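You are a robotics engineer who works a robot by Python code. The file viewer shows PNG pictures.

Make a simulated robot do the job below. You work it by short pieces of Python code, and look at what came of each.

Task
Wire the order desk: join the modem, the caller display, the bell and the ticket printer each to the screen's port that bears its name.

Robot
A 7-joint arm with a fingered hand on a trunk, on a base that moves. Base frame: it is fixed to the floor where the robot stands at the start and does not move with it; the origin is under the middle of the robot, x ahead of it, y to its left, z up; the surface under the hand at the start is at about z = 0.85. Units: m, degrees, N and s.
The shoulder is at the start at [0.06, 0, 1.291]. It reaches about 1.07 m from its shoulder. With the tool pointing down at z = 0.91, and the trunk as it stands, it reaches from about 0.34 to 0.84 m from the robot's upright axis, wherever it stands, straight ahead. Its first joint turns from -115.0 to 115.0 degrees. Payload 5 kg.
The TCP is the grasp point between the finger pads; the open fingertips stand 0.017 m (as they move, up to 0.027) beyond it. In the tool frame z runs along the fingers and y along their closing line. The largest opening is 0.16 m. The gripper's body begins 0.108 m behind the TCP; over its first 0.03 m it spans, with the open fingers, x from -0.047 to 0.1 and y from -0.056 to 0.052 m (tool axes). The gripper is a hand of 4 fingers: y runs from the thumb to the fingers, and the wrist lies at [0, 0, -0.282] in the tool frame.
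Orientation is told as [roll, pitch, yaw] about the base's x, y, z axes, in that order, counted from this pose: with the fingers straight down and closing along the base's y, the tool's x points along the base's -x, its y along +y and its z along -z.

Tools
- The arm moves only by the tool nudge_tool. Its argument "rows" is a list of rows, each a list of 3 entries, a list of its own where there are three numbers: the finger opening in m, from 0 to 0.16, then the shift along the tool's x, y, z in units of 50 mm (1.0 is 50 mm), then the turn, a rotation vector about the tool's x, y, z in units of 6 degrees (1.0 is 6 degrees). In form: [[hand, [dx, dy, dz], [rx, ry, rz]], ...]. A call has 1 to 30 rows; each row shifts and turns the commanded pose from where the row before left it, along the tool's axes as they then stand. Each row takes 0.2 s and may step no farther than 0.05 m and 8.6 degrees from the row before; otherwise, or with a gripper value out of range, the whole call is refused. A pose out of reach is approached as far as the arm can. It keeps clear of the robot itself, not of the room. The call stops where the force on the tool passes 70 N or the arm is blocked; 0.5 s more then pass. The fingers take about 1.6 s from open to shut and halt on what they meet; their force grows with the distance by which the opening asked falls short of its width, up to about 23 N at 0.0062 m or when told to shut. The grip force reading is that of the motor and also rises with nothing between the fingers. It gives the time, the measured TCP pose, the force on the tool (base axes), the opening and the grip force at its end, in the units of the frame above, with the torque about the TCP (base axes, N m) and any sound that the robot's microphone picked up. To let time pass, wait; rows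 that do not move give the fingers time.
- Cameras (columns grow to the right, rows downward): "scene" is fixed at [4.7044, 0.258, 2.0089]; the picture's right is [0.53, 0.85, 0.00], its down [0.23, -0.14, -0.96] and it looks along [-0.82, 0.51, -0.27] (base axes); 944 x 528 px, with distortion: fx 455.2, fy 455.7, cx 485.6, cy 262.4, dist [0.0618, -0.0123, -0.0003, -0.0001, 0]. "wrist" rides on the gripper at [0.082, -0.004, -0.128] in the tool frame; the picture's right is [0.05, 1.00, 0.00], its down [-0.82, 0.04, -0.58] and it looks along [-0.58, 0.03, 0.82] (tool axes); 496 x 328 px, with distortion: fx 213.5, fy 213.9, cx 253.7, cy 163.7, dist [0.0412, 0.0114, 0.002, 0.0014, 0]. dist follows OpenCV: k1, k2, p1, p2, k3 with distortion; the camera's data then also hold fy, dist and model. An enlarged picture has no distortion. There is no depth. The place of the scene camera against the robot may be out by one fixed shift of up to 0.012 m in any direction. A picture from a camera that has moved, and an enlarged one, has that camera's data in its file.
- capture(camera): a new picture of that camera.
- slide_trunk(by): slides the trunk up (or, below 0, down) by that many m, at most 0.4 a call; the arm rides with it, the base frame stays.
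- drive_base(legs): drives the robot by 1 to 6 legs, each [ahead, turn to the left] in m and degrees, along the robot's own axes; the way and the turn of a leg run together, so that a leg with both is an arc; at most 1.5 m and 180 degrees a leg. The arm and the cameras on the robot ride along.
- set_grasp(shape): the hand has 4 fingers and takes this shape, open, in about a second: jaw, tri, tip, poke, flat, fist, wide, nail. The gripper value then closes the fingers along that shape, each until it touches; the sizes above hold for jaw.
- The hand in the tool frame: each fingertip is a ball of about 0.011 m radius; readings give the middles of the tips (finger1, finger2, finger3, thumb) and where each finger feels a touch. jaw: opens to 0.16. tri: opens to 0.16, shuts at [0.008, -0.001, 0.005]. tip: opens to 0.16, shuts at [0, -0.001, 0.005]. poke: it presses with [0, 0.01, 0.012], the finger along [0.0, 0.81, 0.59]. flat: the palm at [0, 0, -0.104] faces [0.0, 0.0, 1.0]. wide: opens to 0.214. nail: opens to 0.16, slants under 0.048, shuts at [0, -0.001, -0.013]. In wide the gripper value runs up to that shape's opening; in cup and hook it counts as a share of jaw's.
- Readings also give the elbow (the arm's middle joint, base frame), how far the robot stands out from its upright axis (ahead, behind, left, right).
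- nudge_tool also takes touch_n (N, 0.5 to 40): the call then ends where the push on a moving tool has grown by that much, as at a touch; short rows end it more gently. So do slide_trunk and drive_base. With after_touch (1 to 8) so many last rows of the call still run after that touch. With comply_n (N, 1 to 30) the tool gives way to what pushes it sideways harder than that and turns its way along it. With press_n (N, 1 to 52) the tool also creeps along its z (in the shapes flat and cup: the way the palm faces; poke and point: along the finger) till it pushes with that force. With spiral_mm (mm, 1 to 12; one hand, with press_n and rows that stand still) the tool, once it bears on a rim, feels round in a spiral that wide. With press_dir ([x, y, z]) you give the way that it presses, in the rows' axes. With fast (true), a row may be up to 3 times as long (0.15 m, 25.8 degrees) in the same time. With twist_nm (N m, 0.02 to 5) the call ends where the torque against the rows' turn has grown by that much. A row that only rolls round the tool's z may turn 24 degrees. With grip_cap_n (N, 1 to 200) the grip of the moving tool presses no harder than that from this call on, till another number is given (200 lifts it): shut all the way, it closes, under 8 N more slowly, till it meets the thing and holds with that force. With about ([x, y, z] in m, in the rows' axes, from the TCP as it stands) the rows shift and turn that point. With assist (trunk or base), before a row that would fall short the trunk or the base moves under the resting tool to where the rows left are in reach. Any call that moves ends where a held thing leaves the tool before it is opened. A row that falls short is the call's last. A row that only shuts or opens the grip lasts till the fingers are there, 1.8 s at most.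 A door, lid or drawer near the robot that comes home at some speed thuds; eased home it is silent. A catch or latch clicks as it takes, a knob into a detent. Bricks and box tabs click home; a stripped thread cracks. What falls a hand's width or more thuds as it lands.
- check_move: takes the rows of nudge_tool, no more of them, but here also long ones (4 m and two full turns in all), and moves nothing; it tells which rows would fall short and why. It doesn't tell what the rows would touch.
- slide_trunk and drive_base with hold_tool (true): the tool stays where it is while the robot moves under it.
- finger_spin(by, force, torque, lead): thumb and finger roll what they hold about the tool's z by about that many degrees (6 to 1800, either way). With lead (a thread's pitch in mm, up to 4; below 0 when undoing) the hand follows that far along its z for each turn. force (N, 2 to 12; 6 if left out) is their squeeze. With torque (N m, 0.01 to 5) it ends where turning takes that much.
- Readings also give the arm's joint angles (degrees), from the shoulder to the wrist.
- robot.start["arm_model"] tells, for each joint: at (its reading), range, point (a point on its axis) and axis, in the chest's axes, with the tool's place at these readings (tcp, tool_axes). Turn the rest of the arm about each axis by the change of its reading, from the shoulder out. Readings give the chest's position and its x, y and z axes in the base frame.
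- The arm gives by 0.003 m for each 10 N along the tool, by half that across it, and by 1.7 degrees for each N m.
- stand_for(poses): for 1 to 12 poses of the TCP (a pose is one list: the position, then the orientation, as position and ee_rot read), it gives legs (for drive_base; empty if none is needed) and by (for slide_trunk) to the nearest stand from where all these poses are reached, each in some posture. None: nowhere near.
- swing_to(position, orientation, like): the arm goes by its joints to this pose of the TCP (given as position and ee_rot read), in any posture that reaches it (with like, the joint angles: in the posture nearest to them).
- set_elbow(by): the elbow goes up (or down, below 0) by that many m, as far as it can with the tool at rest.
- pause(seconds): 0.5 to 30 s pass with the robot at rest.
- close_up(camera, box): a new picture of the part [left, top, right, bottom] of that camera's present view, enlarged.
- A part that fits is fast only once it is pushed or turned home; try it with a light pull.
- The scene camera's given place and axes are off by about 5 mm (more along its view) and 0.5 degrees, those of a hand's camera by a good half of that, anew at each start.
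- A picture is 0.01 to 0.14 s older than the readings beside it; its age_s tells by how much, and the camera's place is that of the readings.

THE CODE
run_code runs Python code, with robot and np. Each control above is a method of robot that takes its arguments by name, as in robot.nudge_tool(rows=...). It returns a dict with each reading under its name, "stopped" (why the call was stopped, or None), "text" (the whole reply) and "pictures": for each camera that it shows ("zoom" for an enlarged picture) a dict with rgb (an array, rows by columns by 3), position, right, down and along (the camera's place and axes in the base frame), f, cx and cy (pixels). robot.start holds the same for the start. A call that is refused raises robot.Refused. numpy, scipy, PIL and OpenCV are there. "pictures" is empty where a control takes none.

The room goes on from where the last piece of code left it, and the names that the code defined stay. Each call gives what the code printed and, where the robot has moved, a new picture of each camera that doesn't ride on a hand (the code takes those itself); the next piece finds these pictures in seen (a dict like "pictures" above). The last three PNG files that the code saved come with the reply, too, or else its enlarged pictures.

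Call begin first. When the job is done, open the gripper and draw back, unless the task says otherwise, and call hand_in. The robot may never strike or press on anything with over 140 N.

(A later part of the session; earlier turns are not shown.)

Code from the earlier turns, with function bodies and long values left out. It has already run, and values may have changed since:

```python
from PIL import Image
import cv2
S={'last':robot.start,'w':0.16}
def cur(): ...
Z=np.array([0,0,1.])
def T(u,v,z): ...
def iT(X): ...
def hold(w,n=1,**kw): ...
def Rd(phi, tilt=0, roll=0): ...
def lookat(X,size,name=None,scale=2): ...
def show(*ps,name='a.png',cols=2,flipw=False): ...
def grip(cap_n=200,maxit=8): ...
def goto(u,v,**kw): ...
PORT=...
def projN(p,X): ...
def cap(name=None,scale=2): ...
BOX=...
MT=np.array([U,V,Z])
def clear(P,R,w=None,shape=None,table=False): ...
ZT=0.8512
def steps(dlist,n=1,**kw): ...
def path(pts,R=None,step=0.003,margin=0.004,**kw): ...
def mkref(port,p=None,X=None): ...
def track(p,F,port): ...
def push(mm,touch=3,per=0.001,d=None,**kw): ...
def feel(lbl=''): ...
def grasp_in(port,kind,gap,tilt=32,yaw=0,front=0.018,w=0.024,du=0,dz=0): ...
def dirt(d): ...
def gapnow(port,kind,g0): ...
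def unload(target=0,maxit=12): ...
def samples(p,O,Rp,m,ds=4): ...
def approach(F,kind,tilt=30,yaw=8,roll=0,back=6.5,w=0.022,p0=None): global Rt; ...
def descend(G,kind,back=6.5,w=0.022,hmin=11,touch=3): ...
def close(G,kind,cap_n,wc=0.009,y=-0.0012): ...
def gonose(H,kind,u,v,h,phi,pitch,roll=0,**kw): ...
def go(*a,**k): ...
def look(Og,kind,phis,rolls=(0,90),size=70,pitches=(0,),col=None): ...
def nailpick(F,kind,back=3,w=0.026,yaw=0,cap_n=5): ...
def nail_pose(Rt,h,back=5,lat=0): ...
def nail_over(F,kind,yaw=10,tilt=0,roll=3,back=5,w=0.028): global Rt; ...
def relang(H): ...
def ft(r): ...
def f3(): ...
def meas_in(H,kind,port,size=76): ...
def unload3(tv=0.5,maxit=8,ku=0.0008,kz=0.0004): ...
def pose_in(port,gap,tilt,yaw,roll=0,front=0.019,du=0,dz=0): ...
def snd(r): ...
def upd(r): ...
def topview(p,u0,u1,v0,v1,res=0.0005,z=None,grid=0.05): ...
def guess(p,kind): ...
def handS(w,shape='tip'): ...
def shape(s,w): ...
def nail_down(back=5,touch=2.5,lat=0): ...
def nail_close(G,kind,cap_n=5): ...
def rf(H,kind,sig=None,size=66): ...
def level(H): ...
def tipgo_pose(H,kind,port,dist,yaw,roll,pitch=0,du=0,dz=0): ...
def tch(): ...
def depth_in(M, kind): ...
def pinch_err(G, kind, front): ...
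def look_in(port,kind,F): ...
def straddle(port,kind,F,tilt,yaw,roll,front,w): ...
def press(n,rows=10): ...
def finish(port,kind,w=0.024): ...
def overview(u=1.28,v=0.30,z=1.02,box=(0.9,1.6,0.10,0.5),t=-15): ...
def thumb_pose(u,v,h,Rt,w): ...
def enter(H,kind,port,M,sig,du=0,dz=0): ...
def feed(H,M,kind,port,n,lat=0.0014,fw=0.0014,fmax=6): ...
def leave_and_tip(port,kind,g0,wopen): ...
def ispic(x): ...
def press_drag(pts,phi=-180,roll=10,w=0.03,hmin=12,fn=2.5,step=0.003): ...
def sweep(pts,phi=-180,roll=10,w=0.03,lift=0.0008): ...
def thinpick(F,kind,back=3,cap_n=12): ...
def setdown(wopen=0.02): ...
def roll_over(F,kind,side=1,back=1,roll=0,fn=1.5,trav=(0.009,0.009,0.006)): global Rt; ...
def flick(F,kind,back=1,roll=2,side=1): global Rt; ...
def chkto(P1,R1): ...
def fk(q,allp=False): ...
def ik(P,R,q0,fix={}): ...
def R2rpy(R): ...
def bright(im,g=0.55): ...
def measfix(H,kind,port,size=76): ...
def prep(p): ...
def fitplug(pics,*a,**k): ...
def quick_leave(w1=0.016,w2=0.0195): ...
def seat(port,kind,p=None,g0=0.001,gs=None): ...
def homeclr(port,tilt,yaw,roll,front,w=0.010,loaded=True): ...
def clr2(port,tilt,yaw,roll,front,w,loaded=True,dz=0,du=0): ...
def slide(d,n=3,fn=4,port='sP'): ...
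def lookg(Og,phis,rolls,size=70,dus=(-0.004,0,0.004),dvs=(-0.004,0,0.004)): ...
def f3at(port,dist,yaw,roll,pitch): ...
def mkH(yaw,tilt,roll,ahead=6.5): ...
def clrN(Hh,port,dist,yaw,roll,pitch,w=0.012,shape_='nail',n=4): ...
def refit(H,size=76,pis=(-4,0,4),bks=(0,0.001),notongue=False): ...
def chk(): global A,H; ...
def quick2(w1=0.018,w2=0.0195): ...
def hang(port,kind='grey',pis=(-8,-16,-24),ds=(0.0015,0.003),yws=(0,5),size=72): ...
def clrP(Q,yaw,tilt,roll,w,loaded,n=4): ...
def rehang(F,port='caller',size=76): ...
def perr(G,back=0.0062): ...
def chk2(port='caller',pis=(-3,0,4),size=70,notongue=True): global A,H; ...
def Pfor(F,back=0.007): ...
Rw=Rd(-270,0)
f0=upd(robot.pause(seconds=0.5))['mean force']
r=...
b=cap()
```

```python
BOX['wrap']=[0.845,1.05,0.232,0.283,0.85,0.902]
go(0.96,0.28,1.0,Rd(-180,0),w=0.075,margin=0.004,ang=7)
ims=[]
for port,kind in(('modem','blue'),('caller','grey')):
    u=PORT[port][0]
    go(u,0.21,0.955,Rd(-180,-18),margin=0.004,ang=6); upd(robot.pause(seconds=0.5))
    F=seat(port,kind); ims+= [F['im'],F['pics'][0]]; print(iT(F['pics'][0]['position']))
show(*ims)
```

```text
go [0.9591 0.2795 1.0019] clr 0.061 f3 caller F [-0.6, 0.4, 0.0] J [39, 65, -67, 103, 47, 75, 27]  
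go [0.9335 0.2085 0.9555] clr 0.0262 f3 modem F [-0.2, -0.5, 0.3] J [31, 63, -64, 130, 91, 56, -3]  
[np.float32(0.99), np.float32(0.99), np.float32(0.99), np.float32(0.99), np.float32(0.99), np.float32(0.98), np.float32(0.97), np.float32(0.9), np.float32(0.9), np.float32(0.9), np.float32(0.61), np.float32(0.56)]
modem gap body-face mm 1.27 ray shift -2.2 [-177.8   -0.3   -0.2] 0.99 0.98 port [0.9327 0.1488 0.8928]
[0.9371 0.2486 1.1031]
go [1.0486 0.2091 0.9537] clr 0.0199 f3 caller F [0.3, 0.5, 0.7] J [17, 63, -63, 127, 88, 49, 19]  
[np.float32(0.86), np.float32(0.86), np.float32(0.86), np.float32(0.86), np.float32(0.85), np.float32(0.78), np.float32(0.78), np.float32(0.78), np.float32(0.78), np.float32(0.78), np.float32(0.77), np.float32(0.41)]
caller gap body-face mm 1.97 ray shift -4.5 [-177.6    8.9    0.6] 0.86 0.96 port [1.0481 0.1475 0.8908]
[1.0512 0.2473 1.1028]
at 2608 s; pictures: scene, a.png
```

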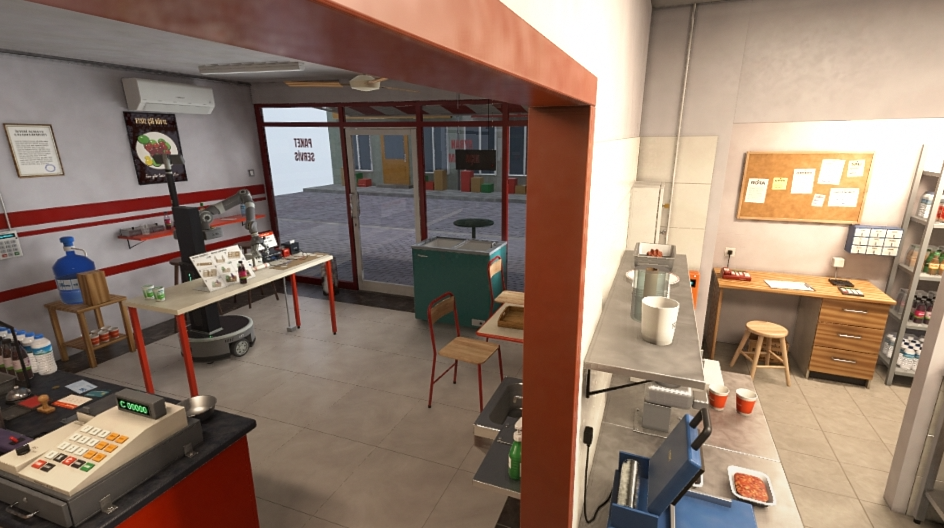

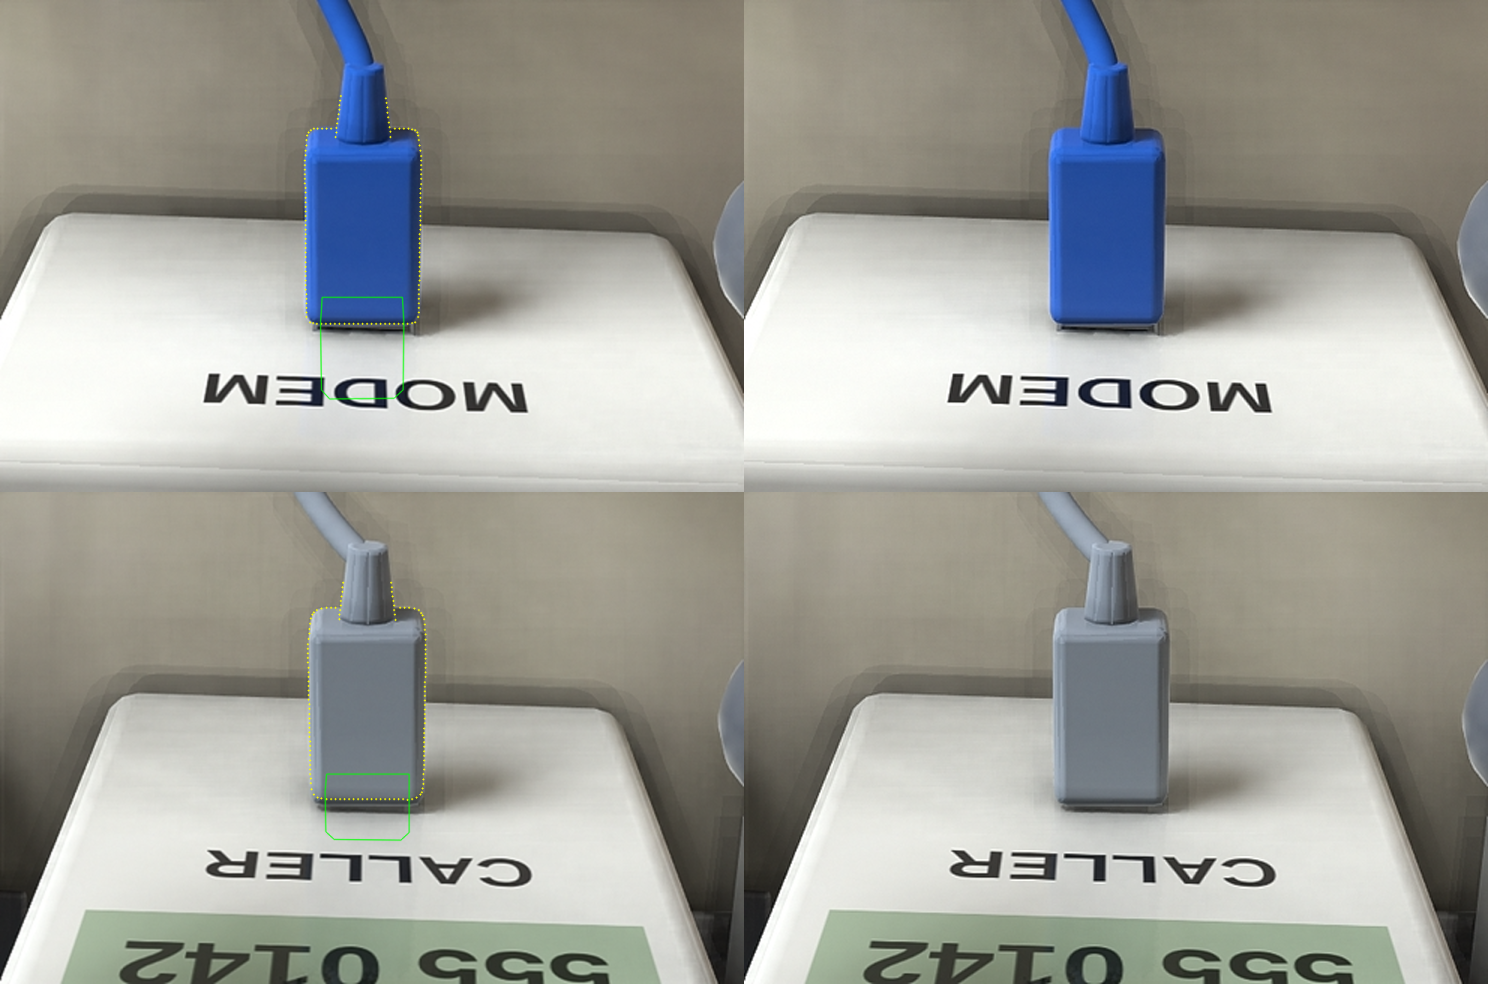

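```python
go(0.98,0.27,1.02,Rd(-180,0),margin=0.004,ang=6)
go(0.93,0.24,1.02,Rd(-270,0),w=0.075,margin=0.004,ang=7)
go(0.91,0.165,0.985,margin=0.006); upd(robot.pause(seconds=0.5))
pa=lookat(T(0.933,0.156,0.891),44); pb=lookat(T(1.0485,0.156,0.891),36); print(iT(pa['position']))
show(pa,pb,cap(),cols=2)
```

```text
go [0.9797 0.2717 1.0219] clr 0.0275 f3 caller F [-0.9, -0.4, 0.7] J [37, 60, -66, 104, 43, 74, 32]  
go [0.9301 0.2388 1.0198] clr 0.0501 cam sign7 F [0.3, 0.0, 0.5] J [34, 76, -81, 110, 52, 92, 100]  
go [0.9105 0.1657 0.985 ] clr 0.0411 f2 modem F [0.2, -0.3, 0.5] J [30, 76, -79, 124, 59, 87, 92]  
[0.8269 0.1701 1.114 ]
at 2614 s; pictures: scene, a.png
```

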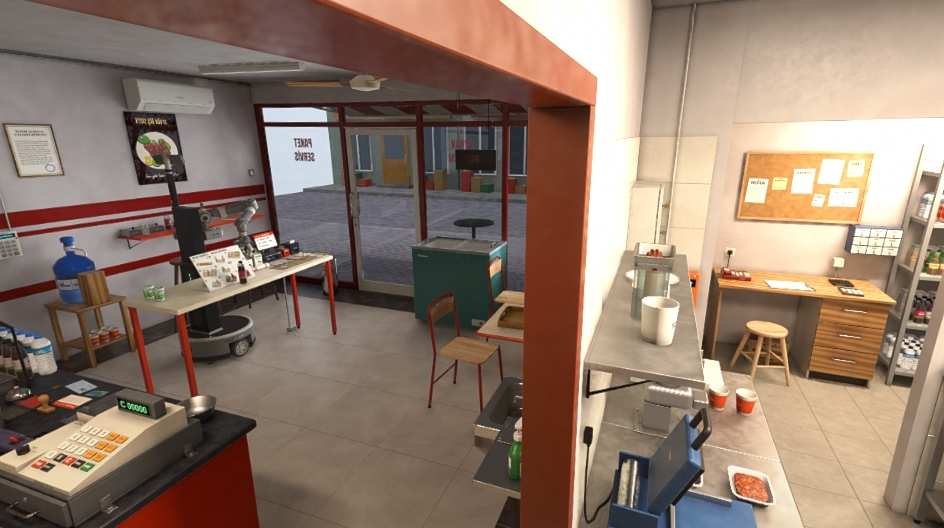

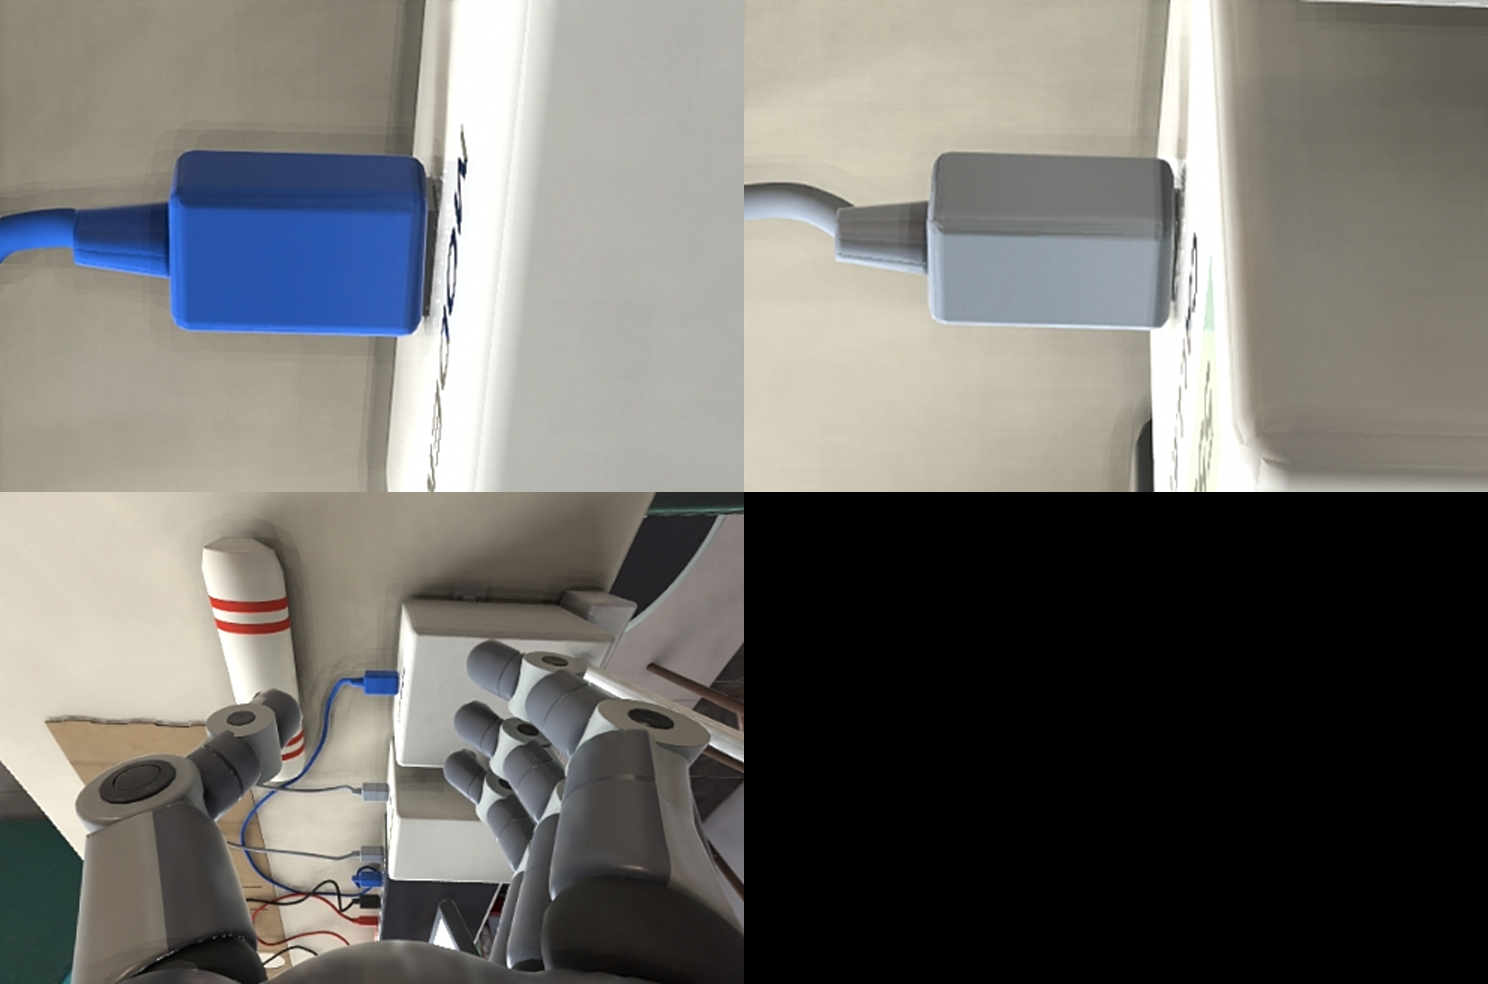

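```python
ims=[]
for port,sz in(('sC',28),('sM',24),('sP',22),('sB',20)):
    ims.append(lookat(T(PORT[port][0],0.156,0.891),sz))
show(*ims)
```

```text
at 2614 s; pictures: a.png
```

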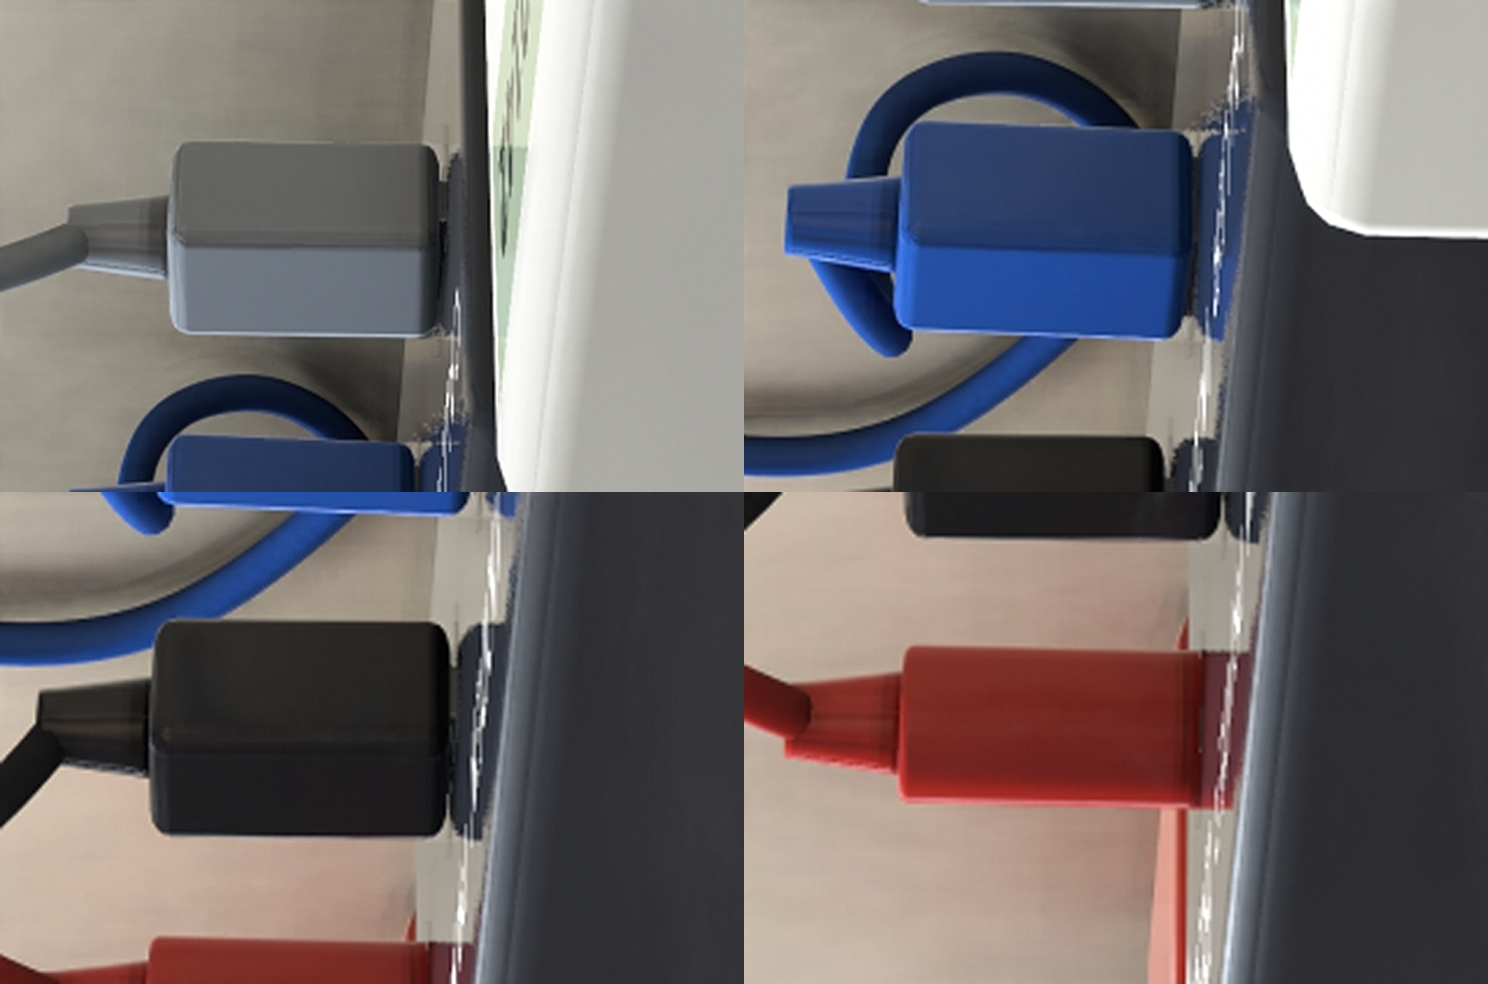

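```python
ims=[]
for port,sz in(('bell',17),('printer',15)):
    ims.append(lookat(T(PORT[port][0],0.156,0.891),sz))
show(*ims)
```

```text
at 2614 s; pictures: a.png
```

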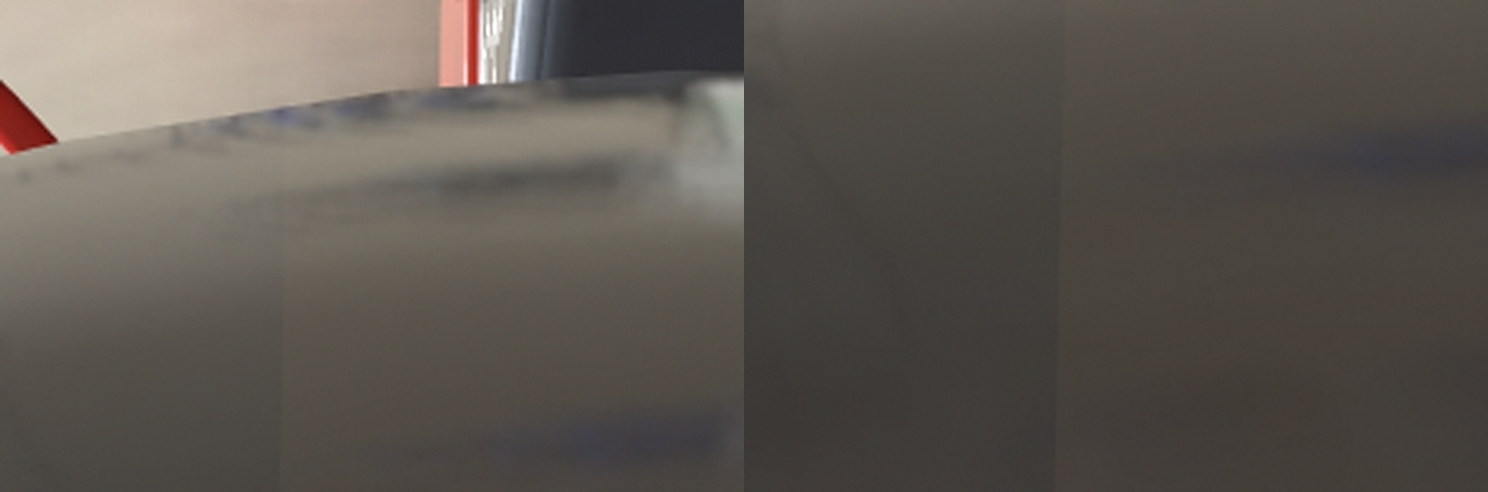

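```python
go(0.935,0.168,0.99,Rd(-270,16),margin=0.006); upd(robot.pause(seconds=0.5))
ims=[]
for port,sz in(('bell',18),('printer',16)):
    ims.append(lookat(T(PORT[port][0],0.156,0.891),sz))
show(*ims)
```

```text
go [0.9351 0.168  0.99  ] clr 0.038 f1 modem F [0.4, 0.0, -0.2] J [40, 68, -72, 123, 57, 94, 83]
at 2615 s; pictures: scene, a.png
```

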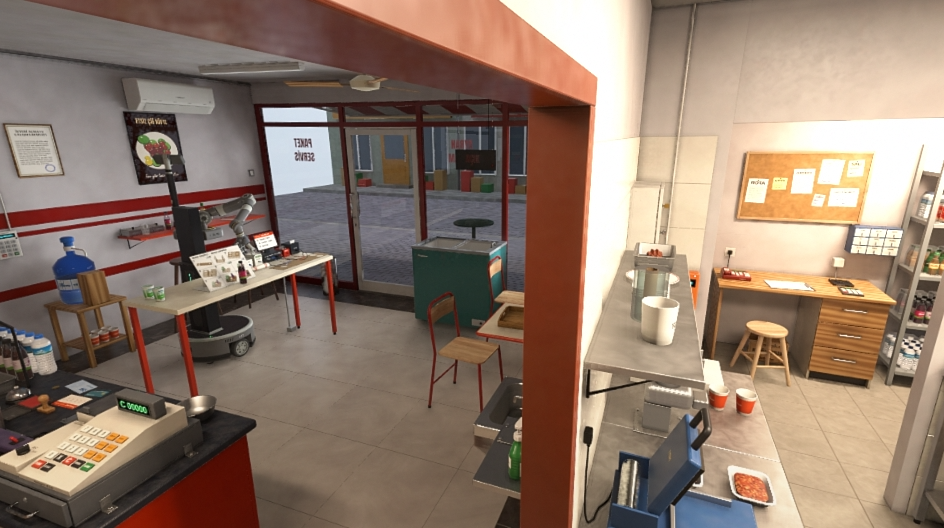

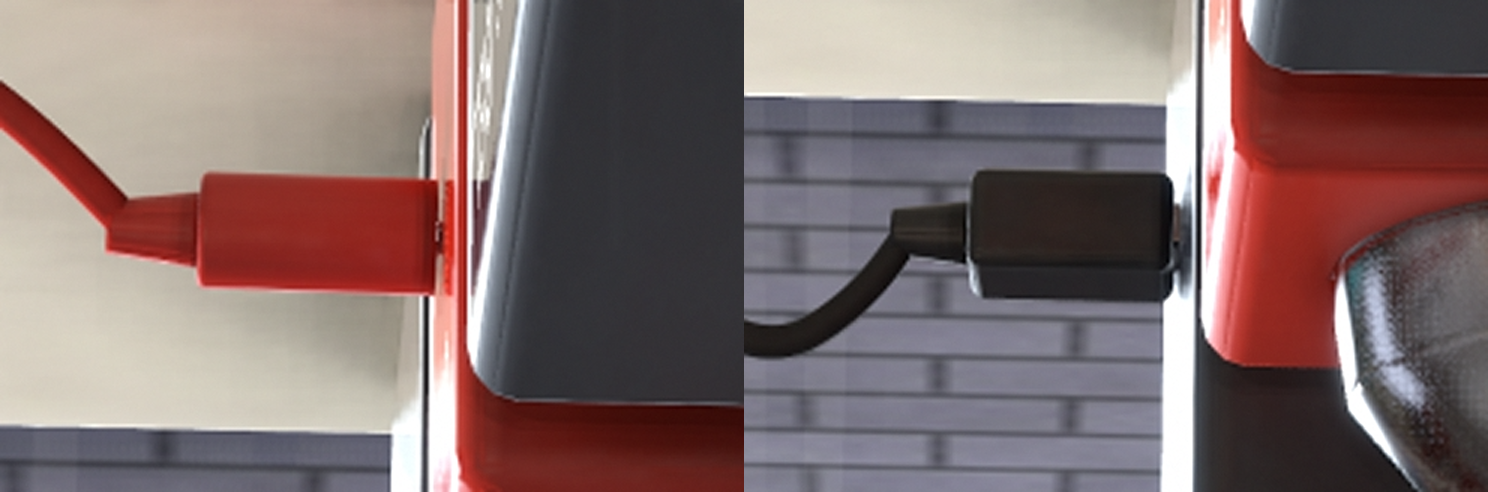

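```python
go(0.95,0.26,1.03,Rd(-270,0),margin=0.005,ang=6)
go(1.02,0.31,1.03,Rd(-180,0),margin=0.005,ang=7)
go(1.30,0.32,1.02,Rd(-180,-12),w=0.12,margin=0.005); upd(robot.pause(seconds=0.5)); b=cap()
Image.fromarray(topview(b,1.15,1.58,0.13,0.45,res=0.0005)).save('t.png')
r=S['last']; print({k:r[k] for k in r if k not in('text','pictures')})
```

```text
go [0.9523 0.262  1.0307] clr 0.0416 f3 caller F [0.0, -0.5, -0.5] J [33, 75, -82, 106, 50, 93, 105]  
go [1.0184 0.3073 1.0315] clr 0.0772 cam sign7 F [-0.1, 0.2, 0.3] J [38, 62, -65, 95, 40, 78, 37]  
go [1.3014 0.3204 1.0186] clr 0.1057 f3 wrap F [0.4, 0.8, -0.1] J [18, 74, -70, 78, 49, 74, 69]  
{'stopped': None, 't': 2621.7, 'position': [0.1039, 0.9494, 1.0181], 'ee_rot': [-0.1, 11.8, -143.4], 'contact_force': [-0.1, 1.0, -0.4], 'mean force': [-0.1, 0.41, -0.01], 'ft_torque': [0.01, 0.0, 0.02], 'width': 0.1193, 'gripper_force': 0.1, 'shape': 'jaw', 'fingertips': [[0.0298, 0.0711, 0.007], [-0.0004, 0.07, 0.007], [-0.0295, 0.0698, 0.0059], [0.0001, -0.0725, 0.0045]], 'joint angles': [17.4, 74.1, -69.6, 78.5, 49.3, 73.4, 69.2], 'elbow': [-0.2259, 0.6589, 1.3877], 'trunk travel left (down, up)': [-0.903, 0.087], 'robot x, y, heading': [-0.1032, 0.2447, 126.4], 'stands out': [0.541, 0.302, 0.345, 0.662], 'chest position': [-0.105, 0.2441, 1.295], 'chest axes': [[-0.594, 0.8045, 0.0], [-0.8045, -0.594, 0.0001], [0.0001, 0.0, 1.0]]}
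at 2622 s; pictures: scene, t.png
```

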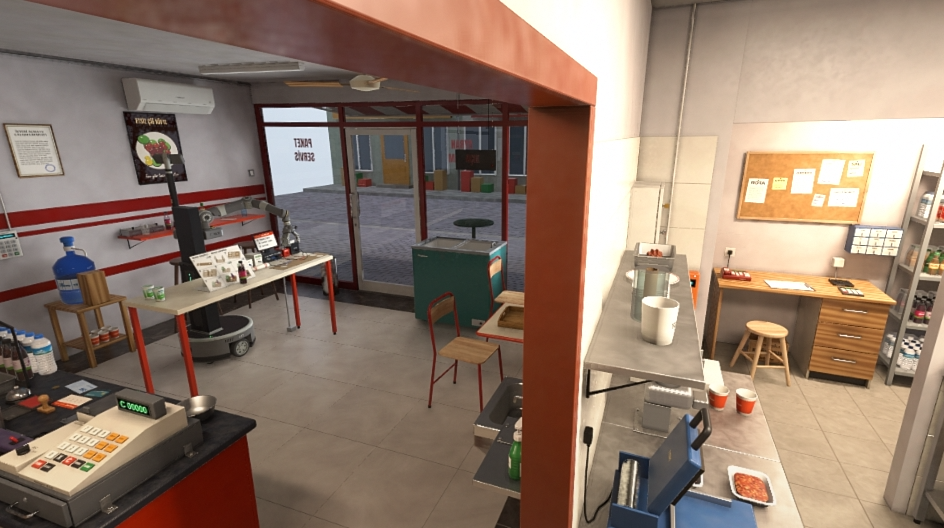

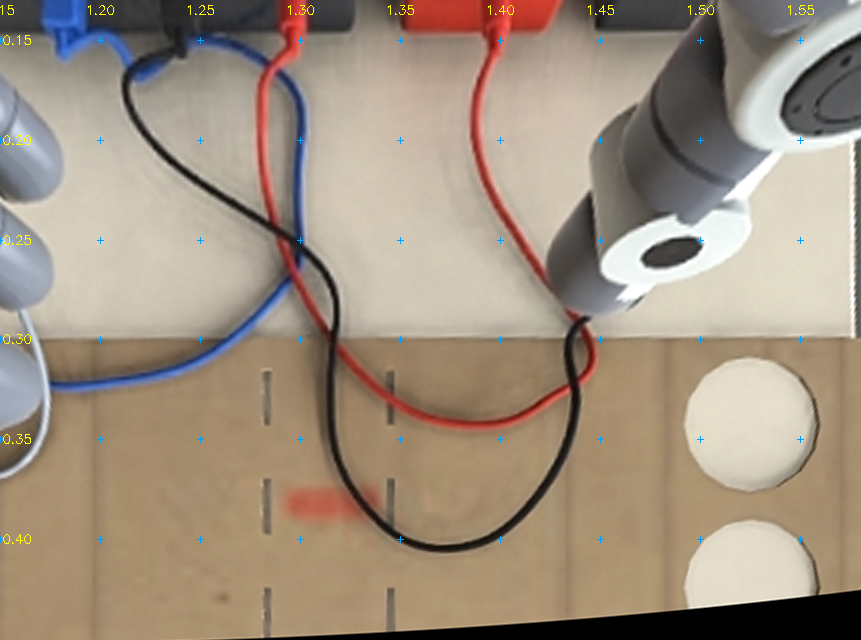

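```python
go(1.10,0.38,1.10,Rd(-180,0),w=0.10,margin=0.01)
go(0.95,0.44,1.19,margin=0.01)
r=goto(0.55,-0.268,touch_n=8); print(r['elbow'])
go(0.601,0.459,1.17,Rd(-180,0),margin=0.01); upd(robot.pause(seconds=0.5)); b=cap(); print(iT(np.array(S['last']['elbow'])))
show(b,cols=1)
```

```text
go [1.1009 0.3798 1.1026] clr 0.1512 f3 plug_sP F [0.0, 0.6, 0.2] J [41, 64, -66, 71, 30, 93, 48]  
go [0.9487 0.4428 1.1885] clr 0.1722 f3 sign7 F [-0.3, -0.3, -0.3] J [63, 63, -65, 53, 19, 108, 36]  
legs [[-0.311, 0.0]] None
TCP uvz [0.6373 0.4401 1.1865] robot uv [ 0.5521 -0.2715] hd 126.5
[0.2314, 0.3393, 1.4523]
go [0.601  0.4585 1.1702] clr 0.1171 f1 bottle F [-1.5, -1.0, -0.3] J [69, 66, -63, 46, 20, 109, 35]  
[0.7021 0.0761 1.4324]
at 2633 s; pictures: scene, a.png
```

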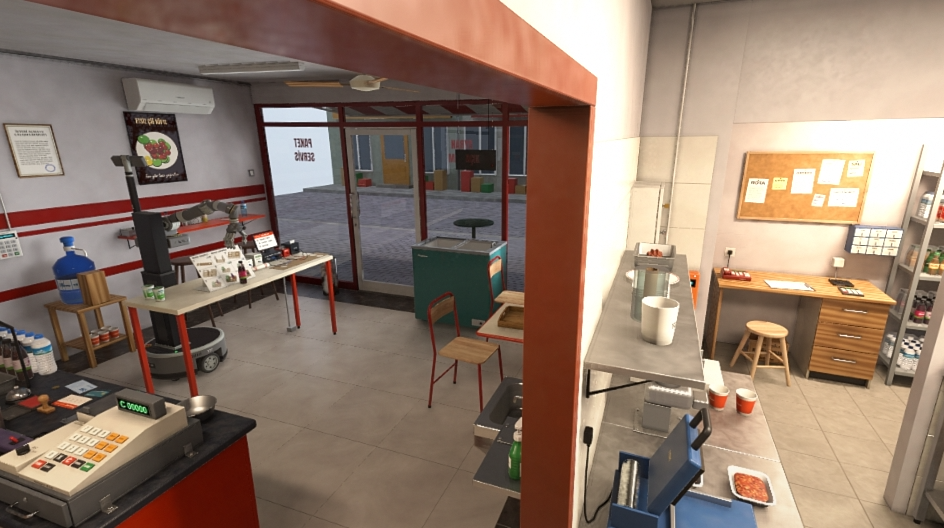

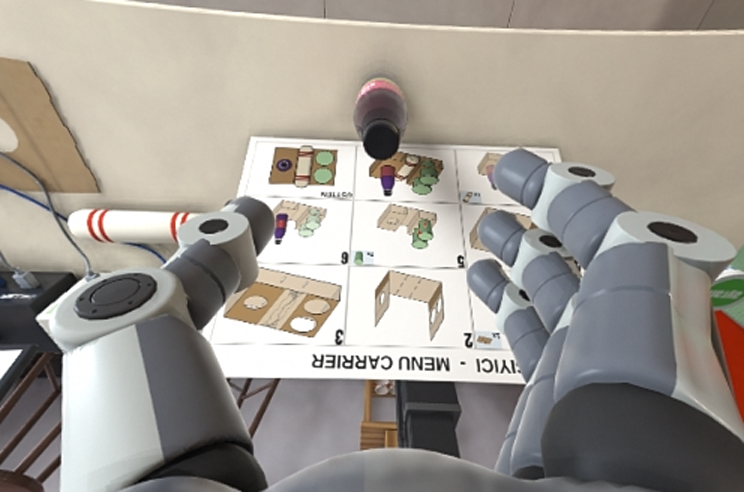

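```python
b0=b
bb=BOX.pop('bottle')
go(0.601,0.459,1.075,w=0.10,margin=0.006); upd(robot.pause(seconds=0.5)); b=cap()
def mark(p,pts,scale=2):
    im=cv2.resize(np.asarray(p['rgb']).astype('uint8'),None,fx=scale,fy=scale,interpolation=cv2.INTER_CUBIC)
    for X in pts:
        q=(projN(p,np.array(X))+.5)*scale-.5; cv2.polylines(im,[q.round().astype(np.int32)],True,(0,255,0),1,cv2.LINE_AA)
    return im
def circ(u,v,z,r): return [T(u+r*np.cos(a),v+r*np.sin(a),z) for a in np.linspace(0,2*np.pi,40)]
pz=lookat(T(0.601,0.459,0.96),190)
rings=[circ(0.601,0.459,ZT,0.027),circ(0.601,0.459,0.95,0.028),circ(0.601,0.459,1.035,0.014)]
show(mark(pz,rings),b)
```

```text
go [0.6036 0.4587 1.0767] clr 0.0981 f3 sign4 F [-0.1, 0.6, 0.5] J [67, 70, -61, 52, 27, 97, 38]
at 2634 s; pictures: scene, a.png
```

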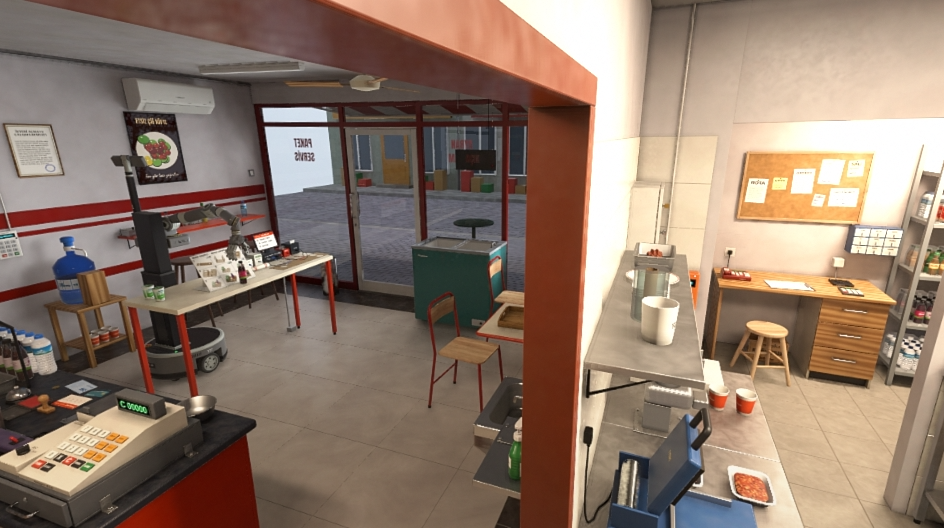

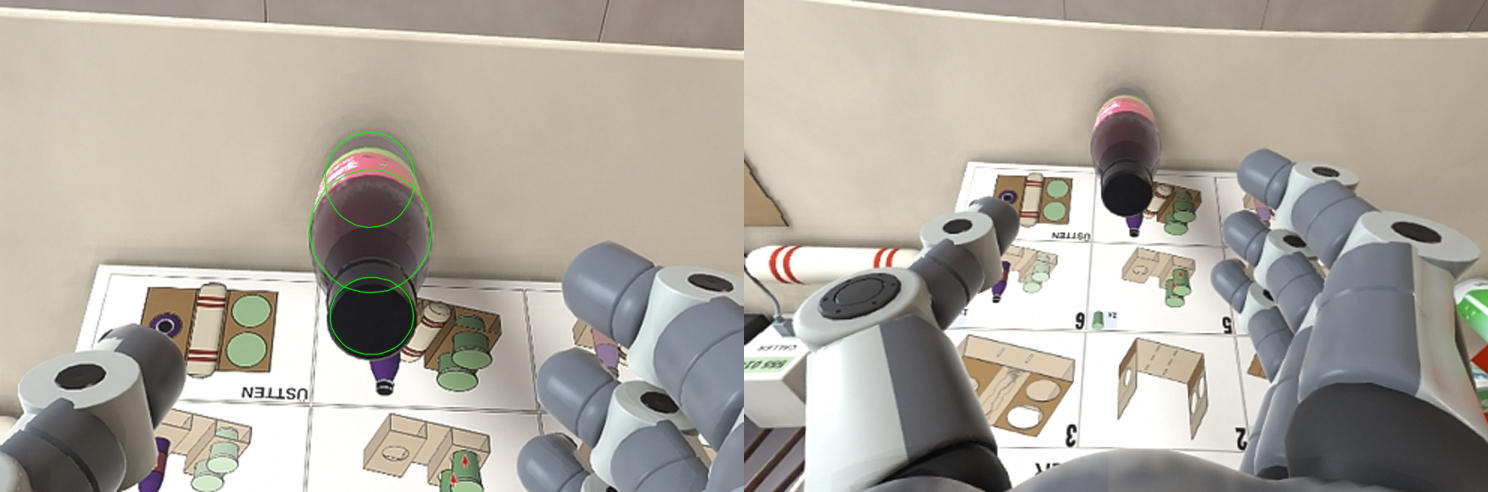

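```python
r=path([T(0.601,0.459,0.953)],step=0.005,touch_n=3,margin=0.003); print(r['stopped'],iT(cur()[0]),tch())
f0=upd(robot.pause(seconds=0.5))['mean force']
im0=cap()
if not r['stopped']:
    hold(0.066,3,grip_cap_n=20); grip(20)
    f1=upd(robot.pause(seconds=0.5))['mean force']
    steps([Z*0.002]*6); r=upd(robot.pause(seconds=1.0)); print(f0,f1,r['mean force'],r['width'],tch(),iT(cur()[0]))
show(im0,cap())
```

```text
None [0.5992 0.4613 0.9524] [None, None, None, None]
grip 0.0384 14.2 [[0.0303, 0.0171, 0.0063], [0.0, 0.0333, 0.0065], [-0.0302, 0.0138, 0.0059], [0.0006, -0.0384, 0.0038]] [[0.0236, 0.0125, 0.0059], [0.0013, 0.0239, 0.0063], [-0.0224, 0.0098, 0.0059], [-0.0006, -0.0289, 0.0041]]
[0.2, 0.19, 0.11] [0.04, -0.25, 0.04] [0.04, -0.21, -3.39] 0.037 [[24, 12, 6], [1, 23, 6], [-24, 9, 6], [0, -30, 3]] [0.5998 0.4601 0.9637]
at 2648 s; pictures: scene, a.png
```

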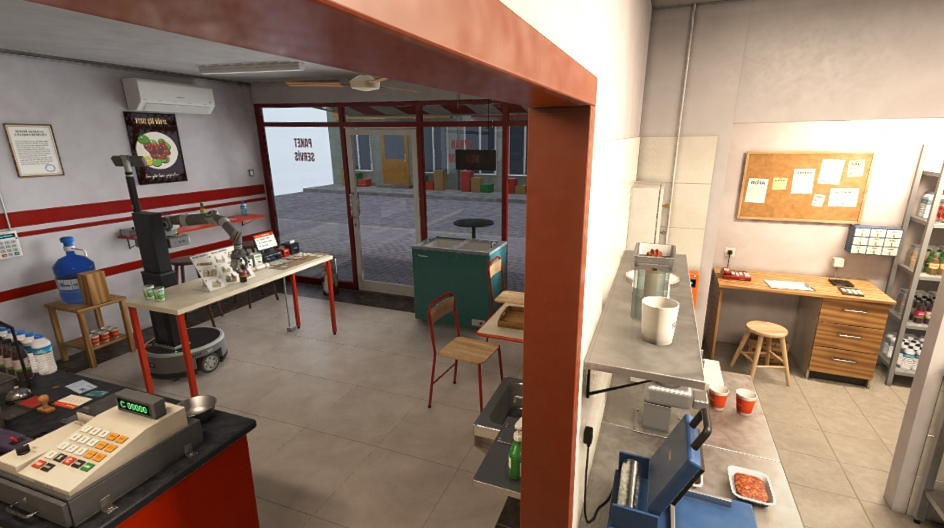

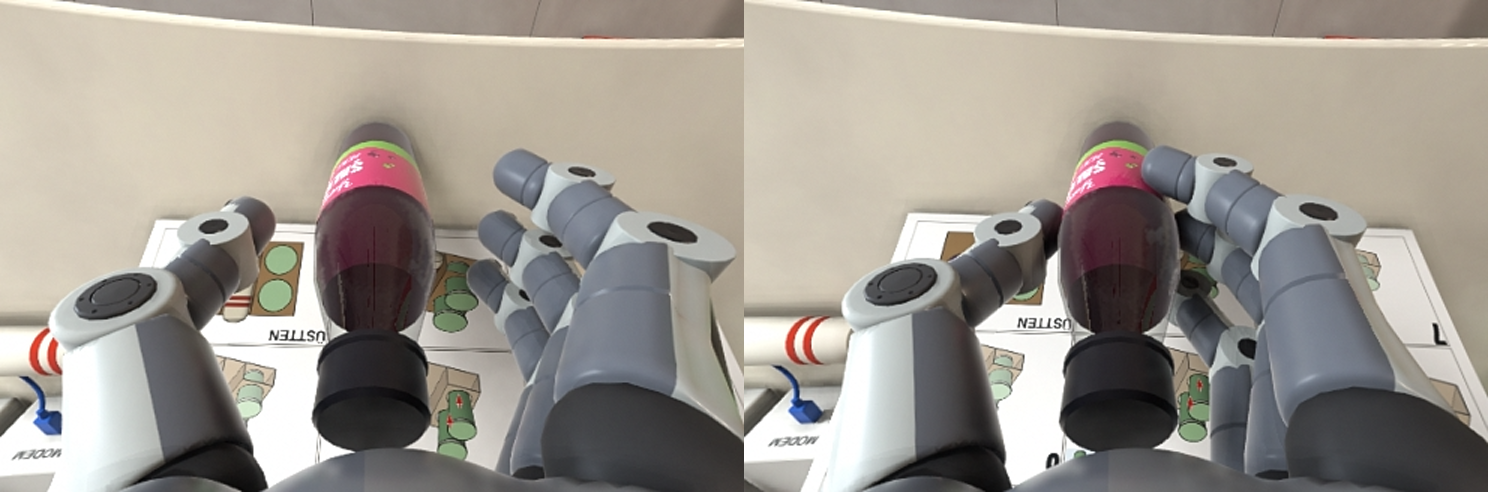

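```python
go(0.601,0.464,0.99,margin=0.01,step=0.008)
go(0.85,0.464,0.99,margin=0.01,step=0.012)
r=upd(robot.pause(seconds=0.5)); print(r['mean force'],r['width'],r['gripper_force'],tch(),iT(np.array(r['elbow'])))
im0=cap()
r=goto(0.98,-0.268,touch_n=8)
r=upd(robot.pause(seconds=0.5)); print(r['mean force'],r['width'],r['gripper_force'],tch(),iT(np.array(r['elbow'])))
show(im0,cap())
```

```text
go [0.6008 0.4641 0.9915] clr 0.052 f3 sign2 F [0.2, 0.4, -2.8] J [68, 77, -59, 52, 34, 89, 41]  
go [0.8497 0.4633 0.987 ] clr 0.061 f3 sign2 F [0.3, 1.1, -3.9] J [58, 84, -60, 31, 31, 97, 65]  
[-0.13, -0.05, -3.41] 0.0374 20.2 [[24, 12, 6], [1, 24, 6], [-23, 9, 6], [-1, -29, 5]] [0.7827 0.0732 1.3122]
legs [[0.428, 0.0]] None
TCP uvz [1.2789 0.468  0.9862] robot uv [ 0.9801 -0.27  ] hd 126.2
[0.29, 0.02, -3.7] 0.0374 20.2 [[23, 12, 6], [2, 24, 6], [-23, 9, 6], [-1, -29, 4]] [1.2111 0.0775 1.3112]
at 2664 s; pictures: scene, a.png
```

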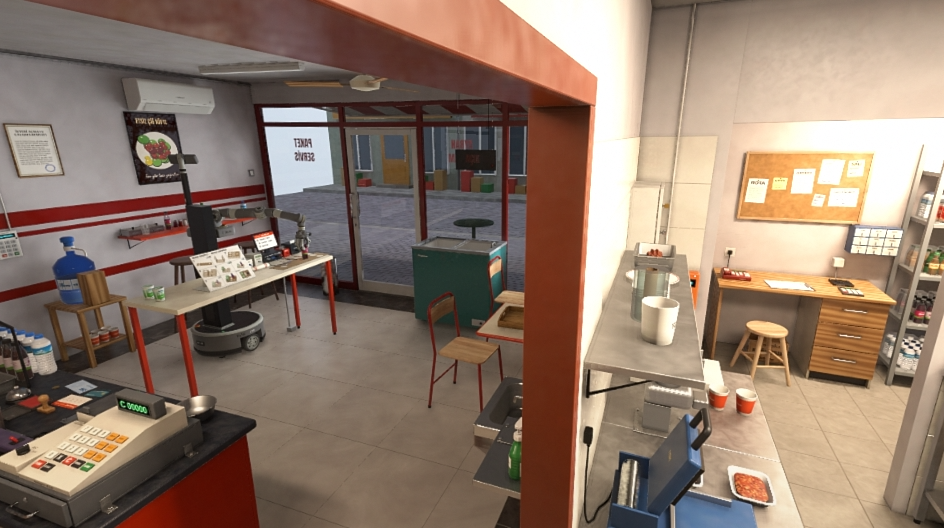

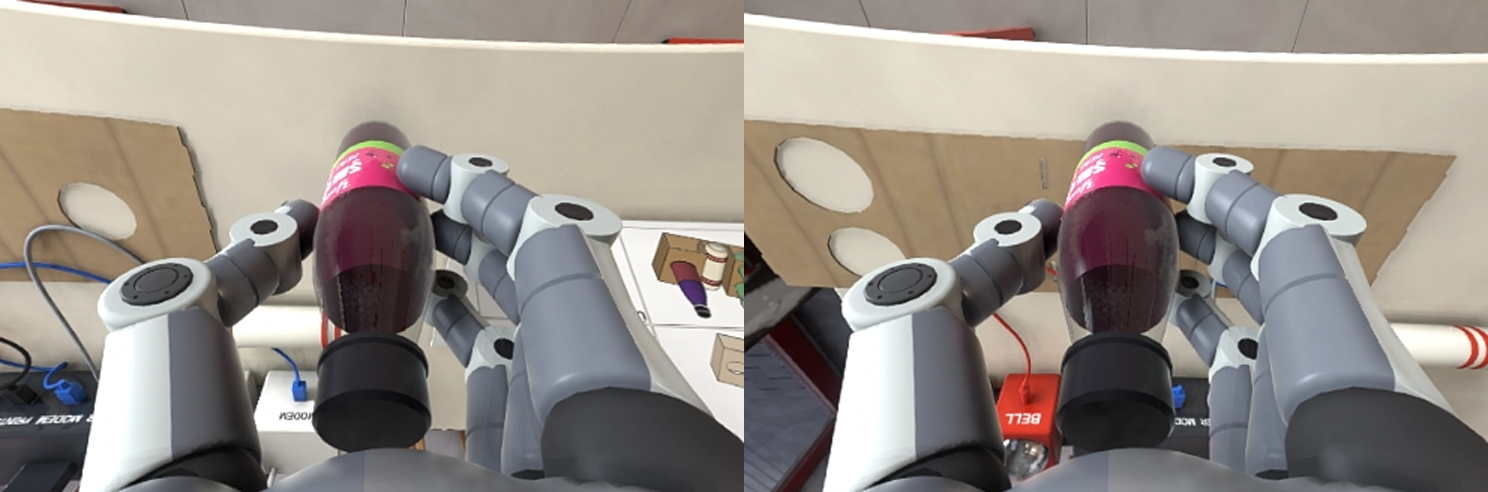

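```python
go(1.30,0.44,1.005,Rd(-180,0),margin=0.01,step=0.01)
go(1.345,0.30,1.005,margin=0.01,step=0.012); upd(robot.pause(seconds=0.5)); b1=cap()
go(1.345,0.238,1.0,margin=0.01,step=0.01); r=upd(robot.pause(seconds=0.5)); b2=cap(); print(r['mean force'],tch())
rings=[circ(1.347,0.238,ZT,0.028),circ(1.3853,0.183,0.891,0.003),circ(1.2952,0.183,0.891,0.003)]
show(mark(b1,rings),mark(b2,rings))
```

```text
go [1.2994 0.4397 1.0039] clr 0.2425 f3 plug_sB F [-0.4, -0.3, -3.5] J [50, 79, -60, 44, 32, 94, 64]  
go [1.3453 0.2991 1.0063] clr 0.1249 f3 dome F [0.1, -0.8, -3.6] J [26, 67, -61, 81, 38, 80, 61]  
go [1.3452 0.237  0.9991] clr 0.0659 f3 dome F [0.5, -0.6, -2.6] J [18, 63, -62, 94, 42, 74, 61]  
[-0.14, -0.36, -3.2] [[24, 11, 5], [1, 24, 6], [-23, 9, 6], [-2, -29, 3]]
at 2671 s; pictures: scene, a.png
```

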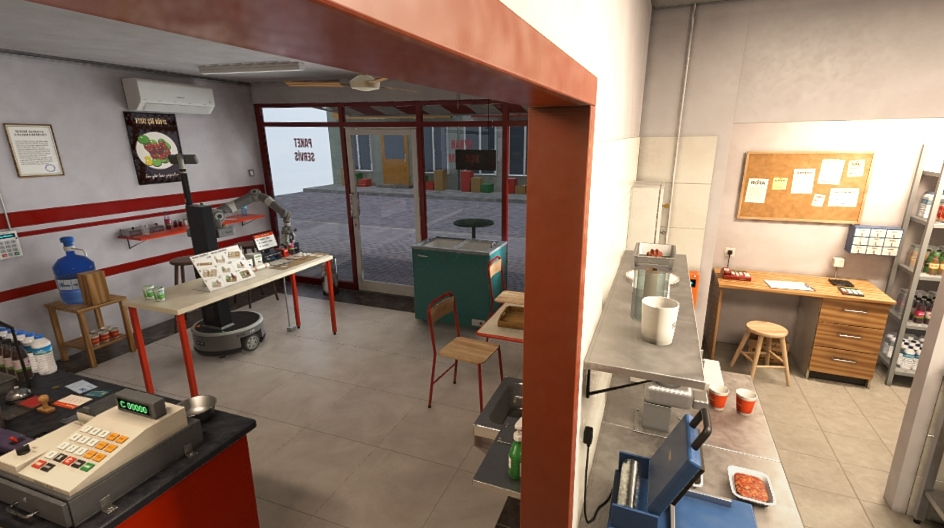

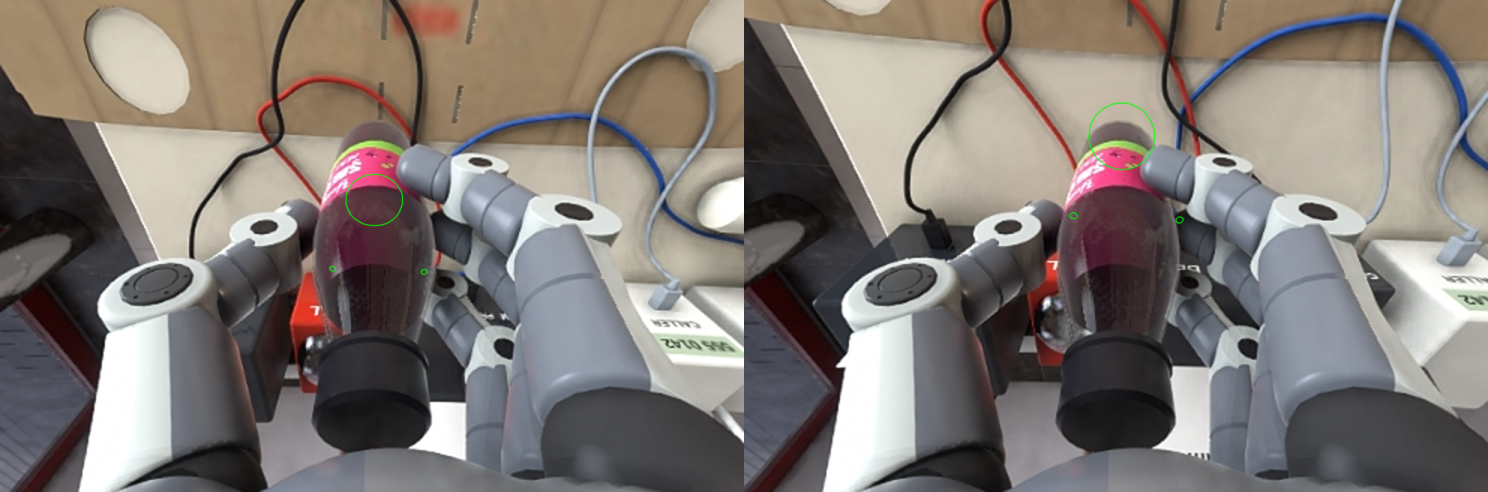

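```python
r=path([T(1.345,0.238,0.96)],step=0.004,touch_n=3,margin=0.005); print((r['stopped'] or '')[:30],iT(cur()[0]))
im0=cap()
r=path([T(1.345,0.238,0.947)],step=0.001,touch_n=3,margin=0.005); print((r['stopped'] or '')[:30],iT(cur()[0]))
for i in range(5):
    r=upd(robot.pause(seconds=0.6)); print(np.round(MT@r['mean force'],2),iT(cur()[0]),r['ft_torque'])
    if r['mean force'][2]>-0.6 or iT(cur()[0])[2]<0.949: break
    steps([-Z*0.0005])
show(im0,cap())
```

```text
[1.3443 0.2388 0.9597]
stopped in row 11: the force o [1.3442 0.2371 0.9516]
[ 0.4   0.11 -2.59] [1.3442 0.2371 0.9516] [-0.01, -0.04, -0.02]
[ 0.32  0.24 -2.72] [1.3443 0.2371 0.9516] [0.01, -0.03, -0.02]
[ 0.52 -0.15 -0.31] [1.3445 0.2372 0.9514] [-0.02, -0.03, 0.0]
at 2679 s; pictures: scene, a.png
```

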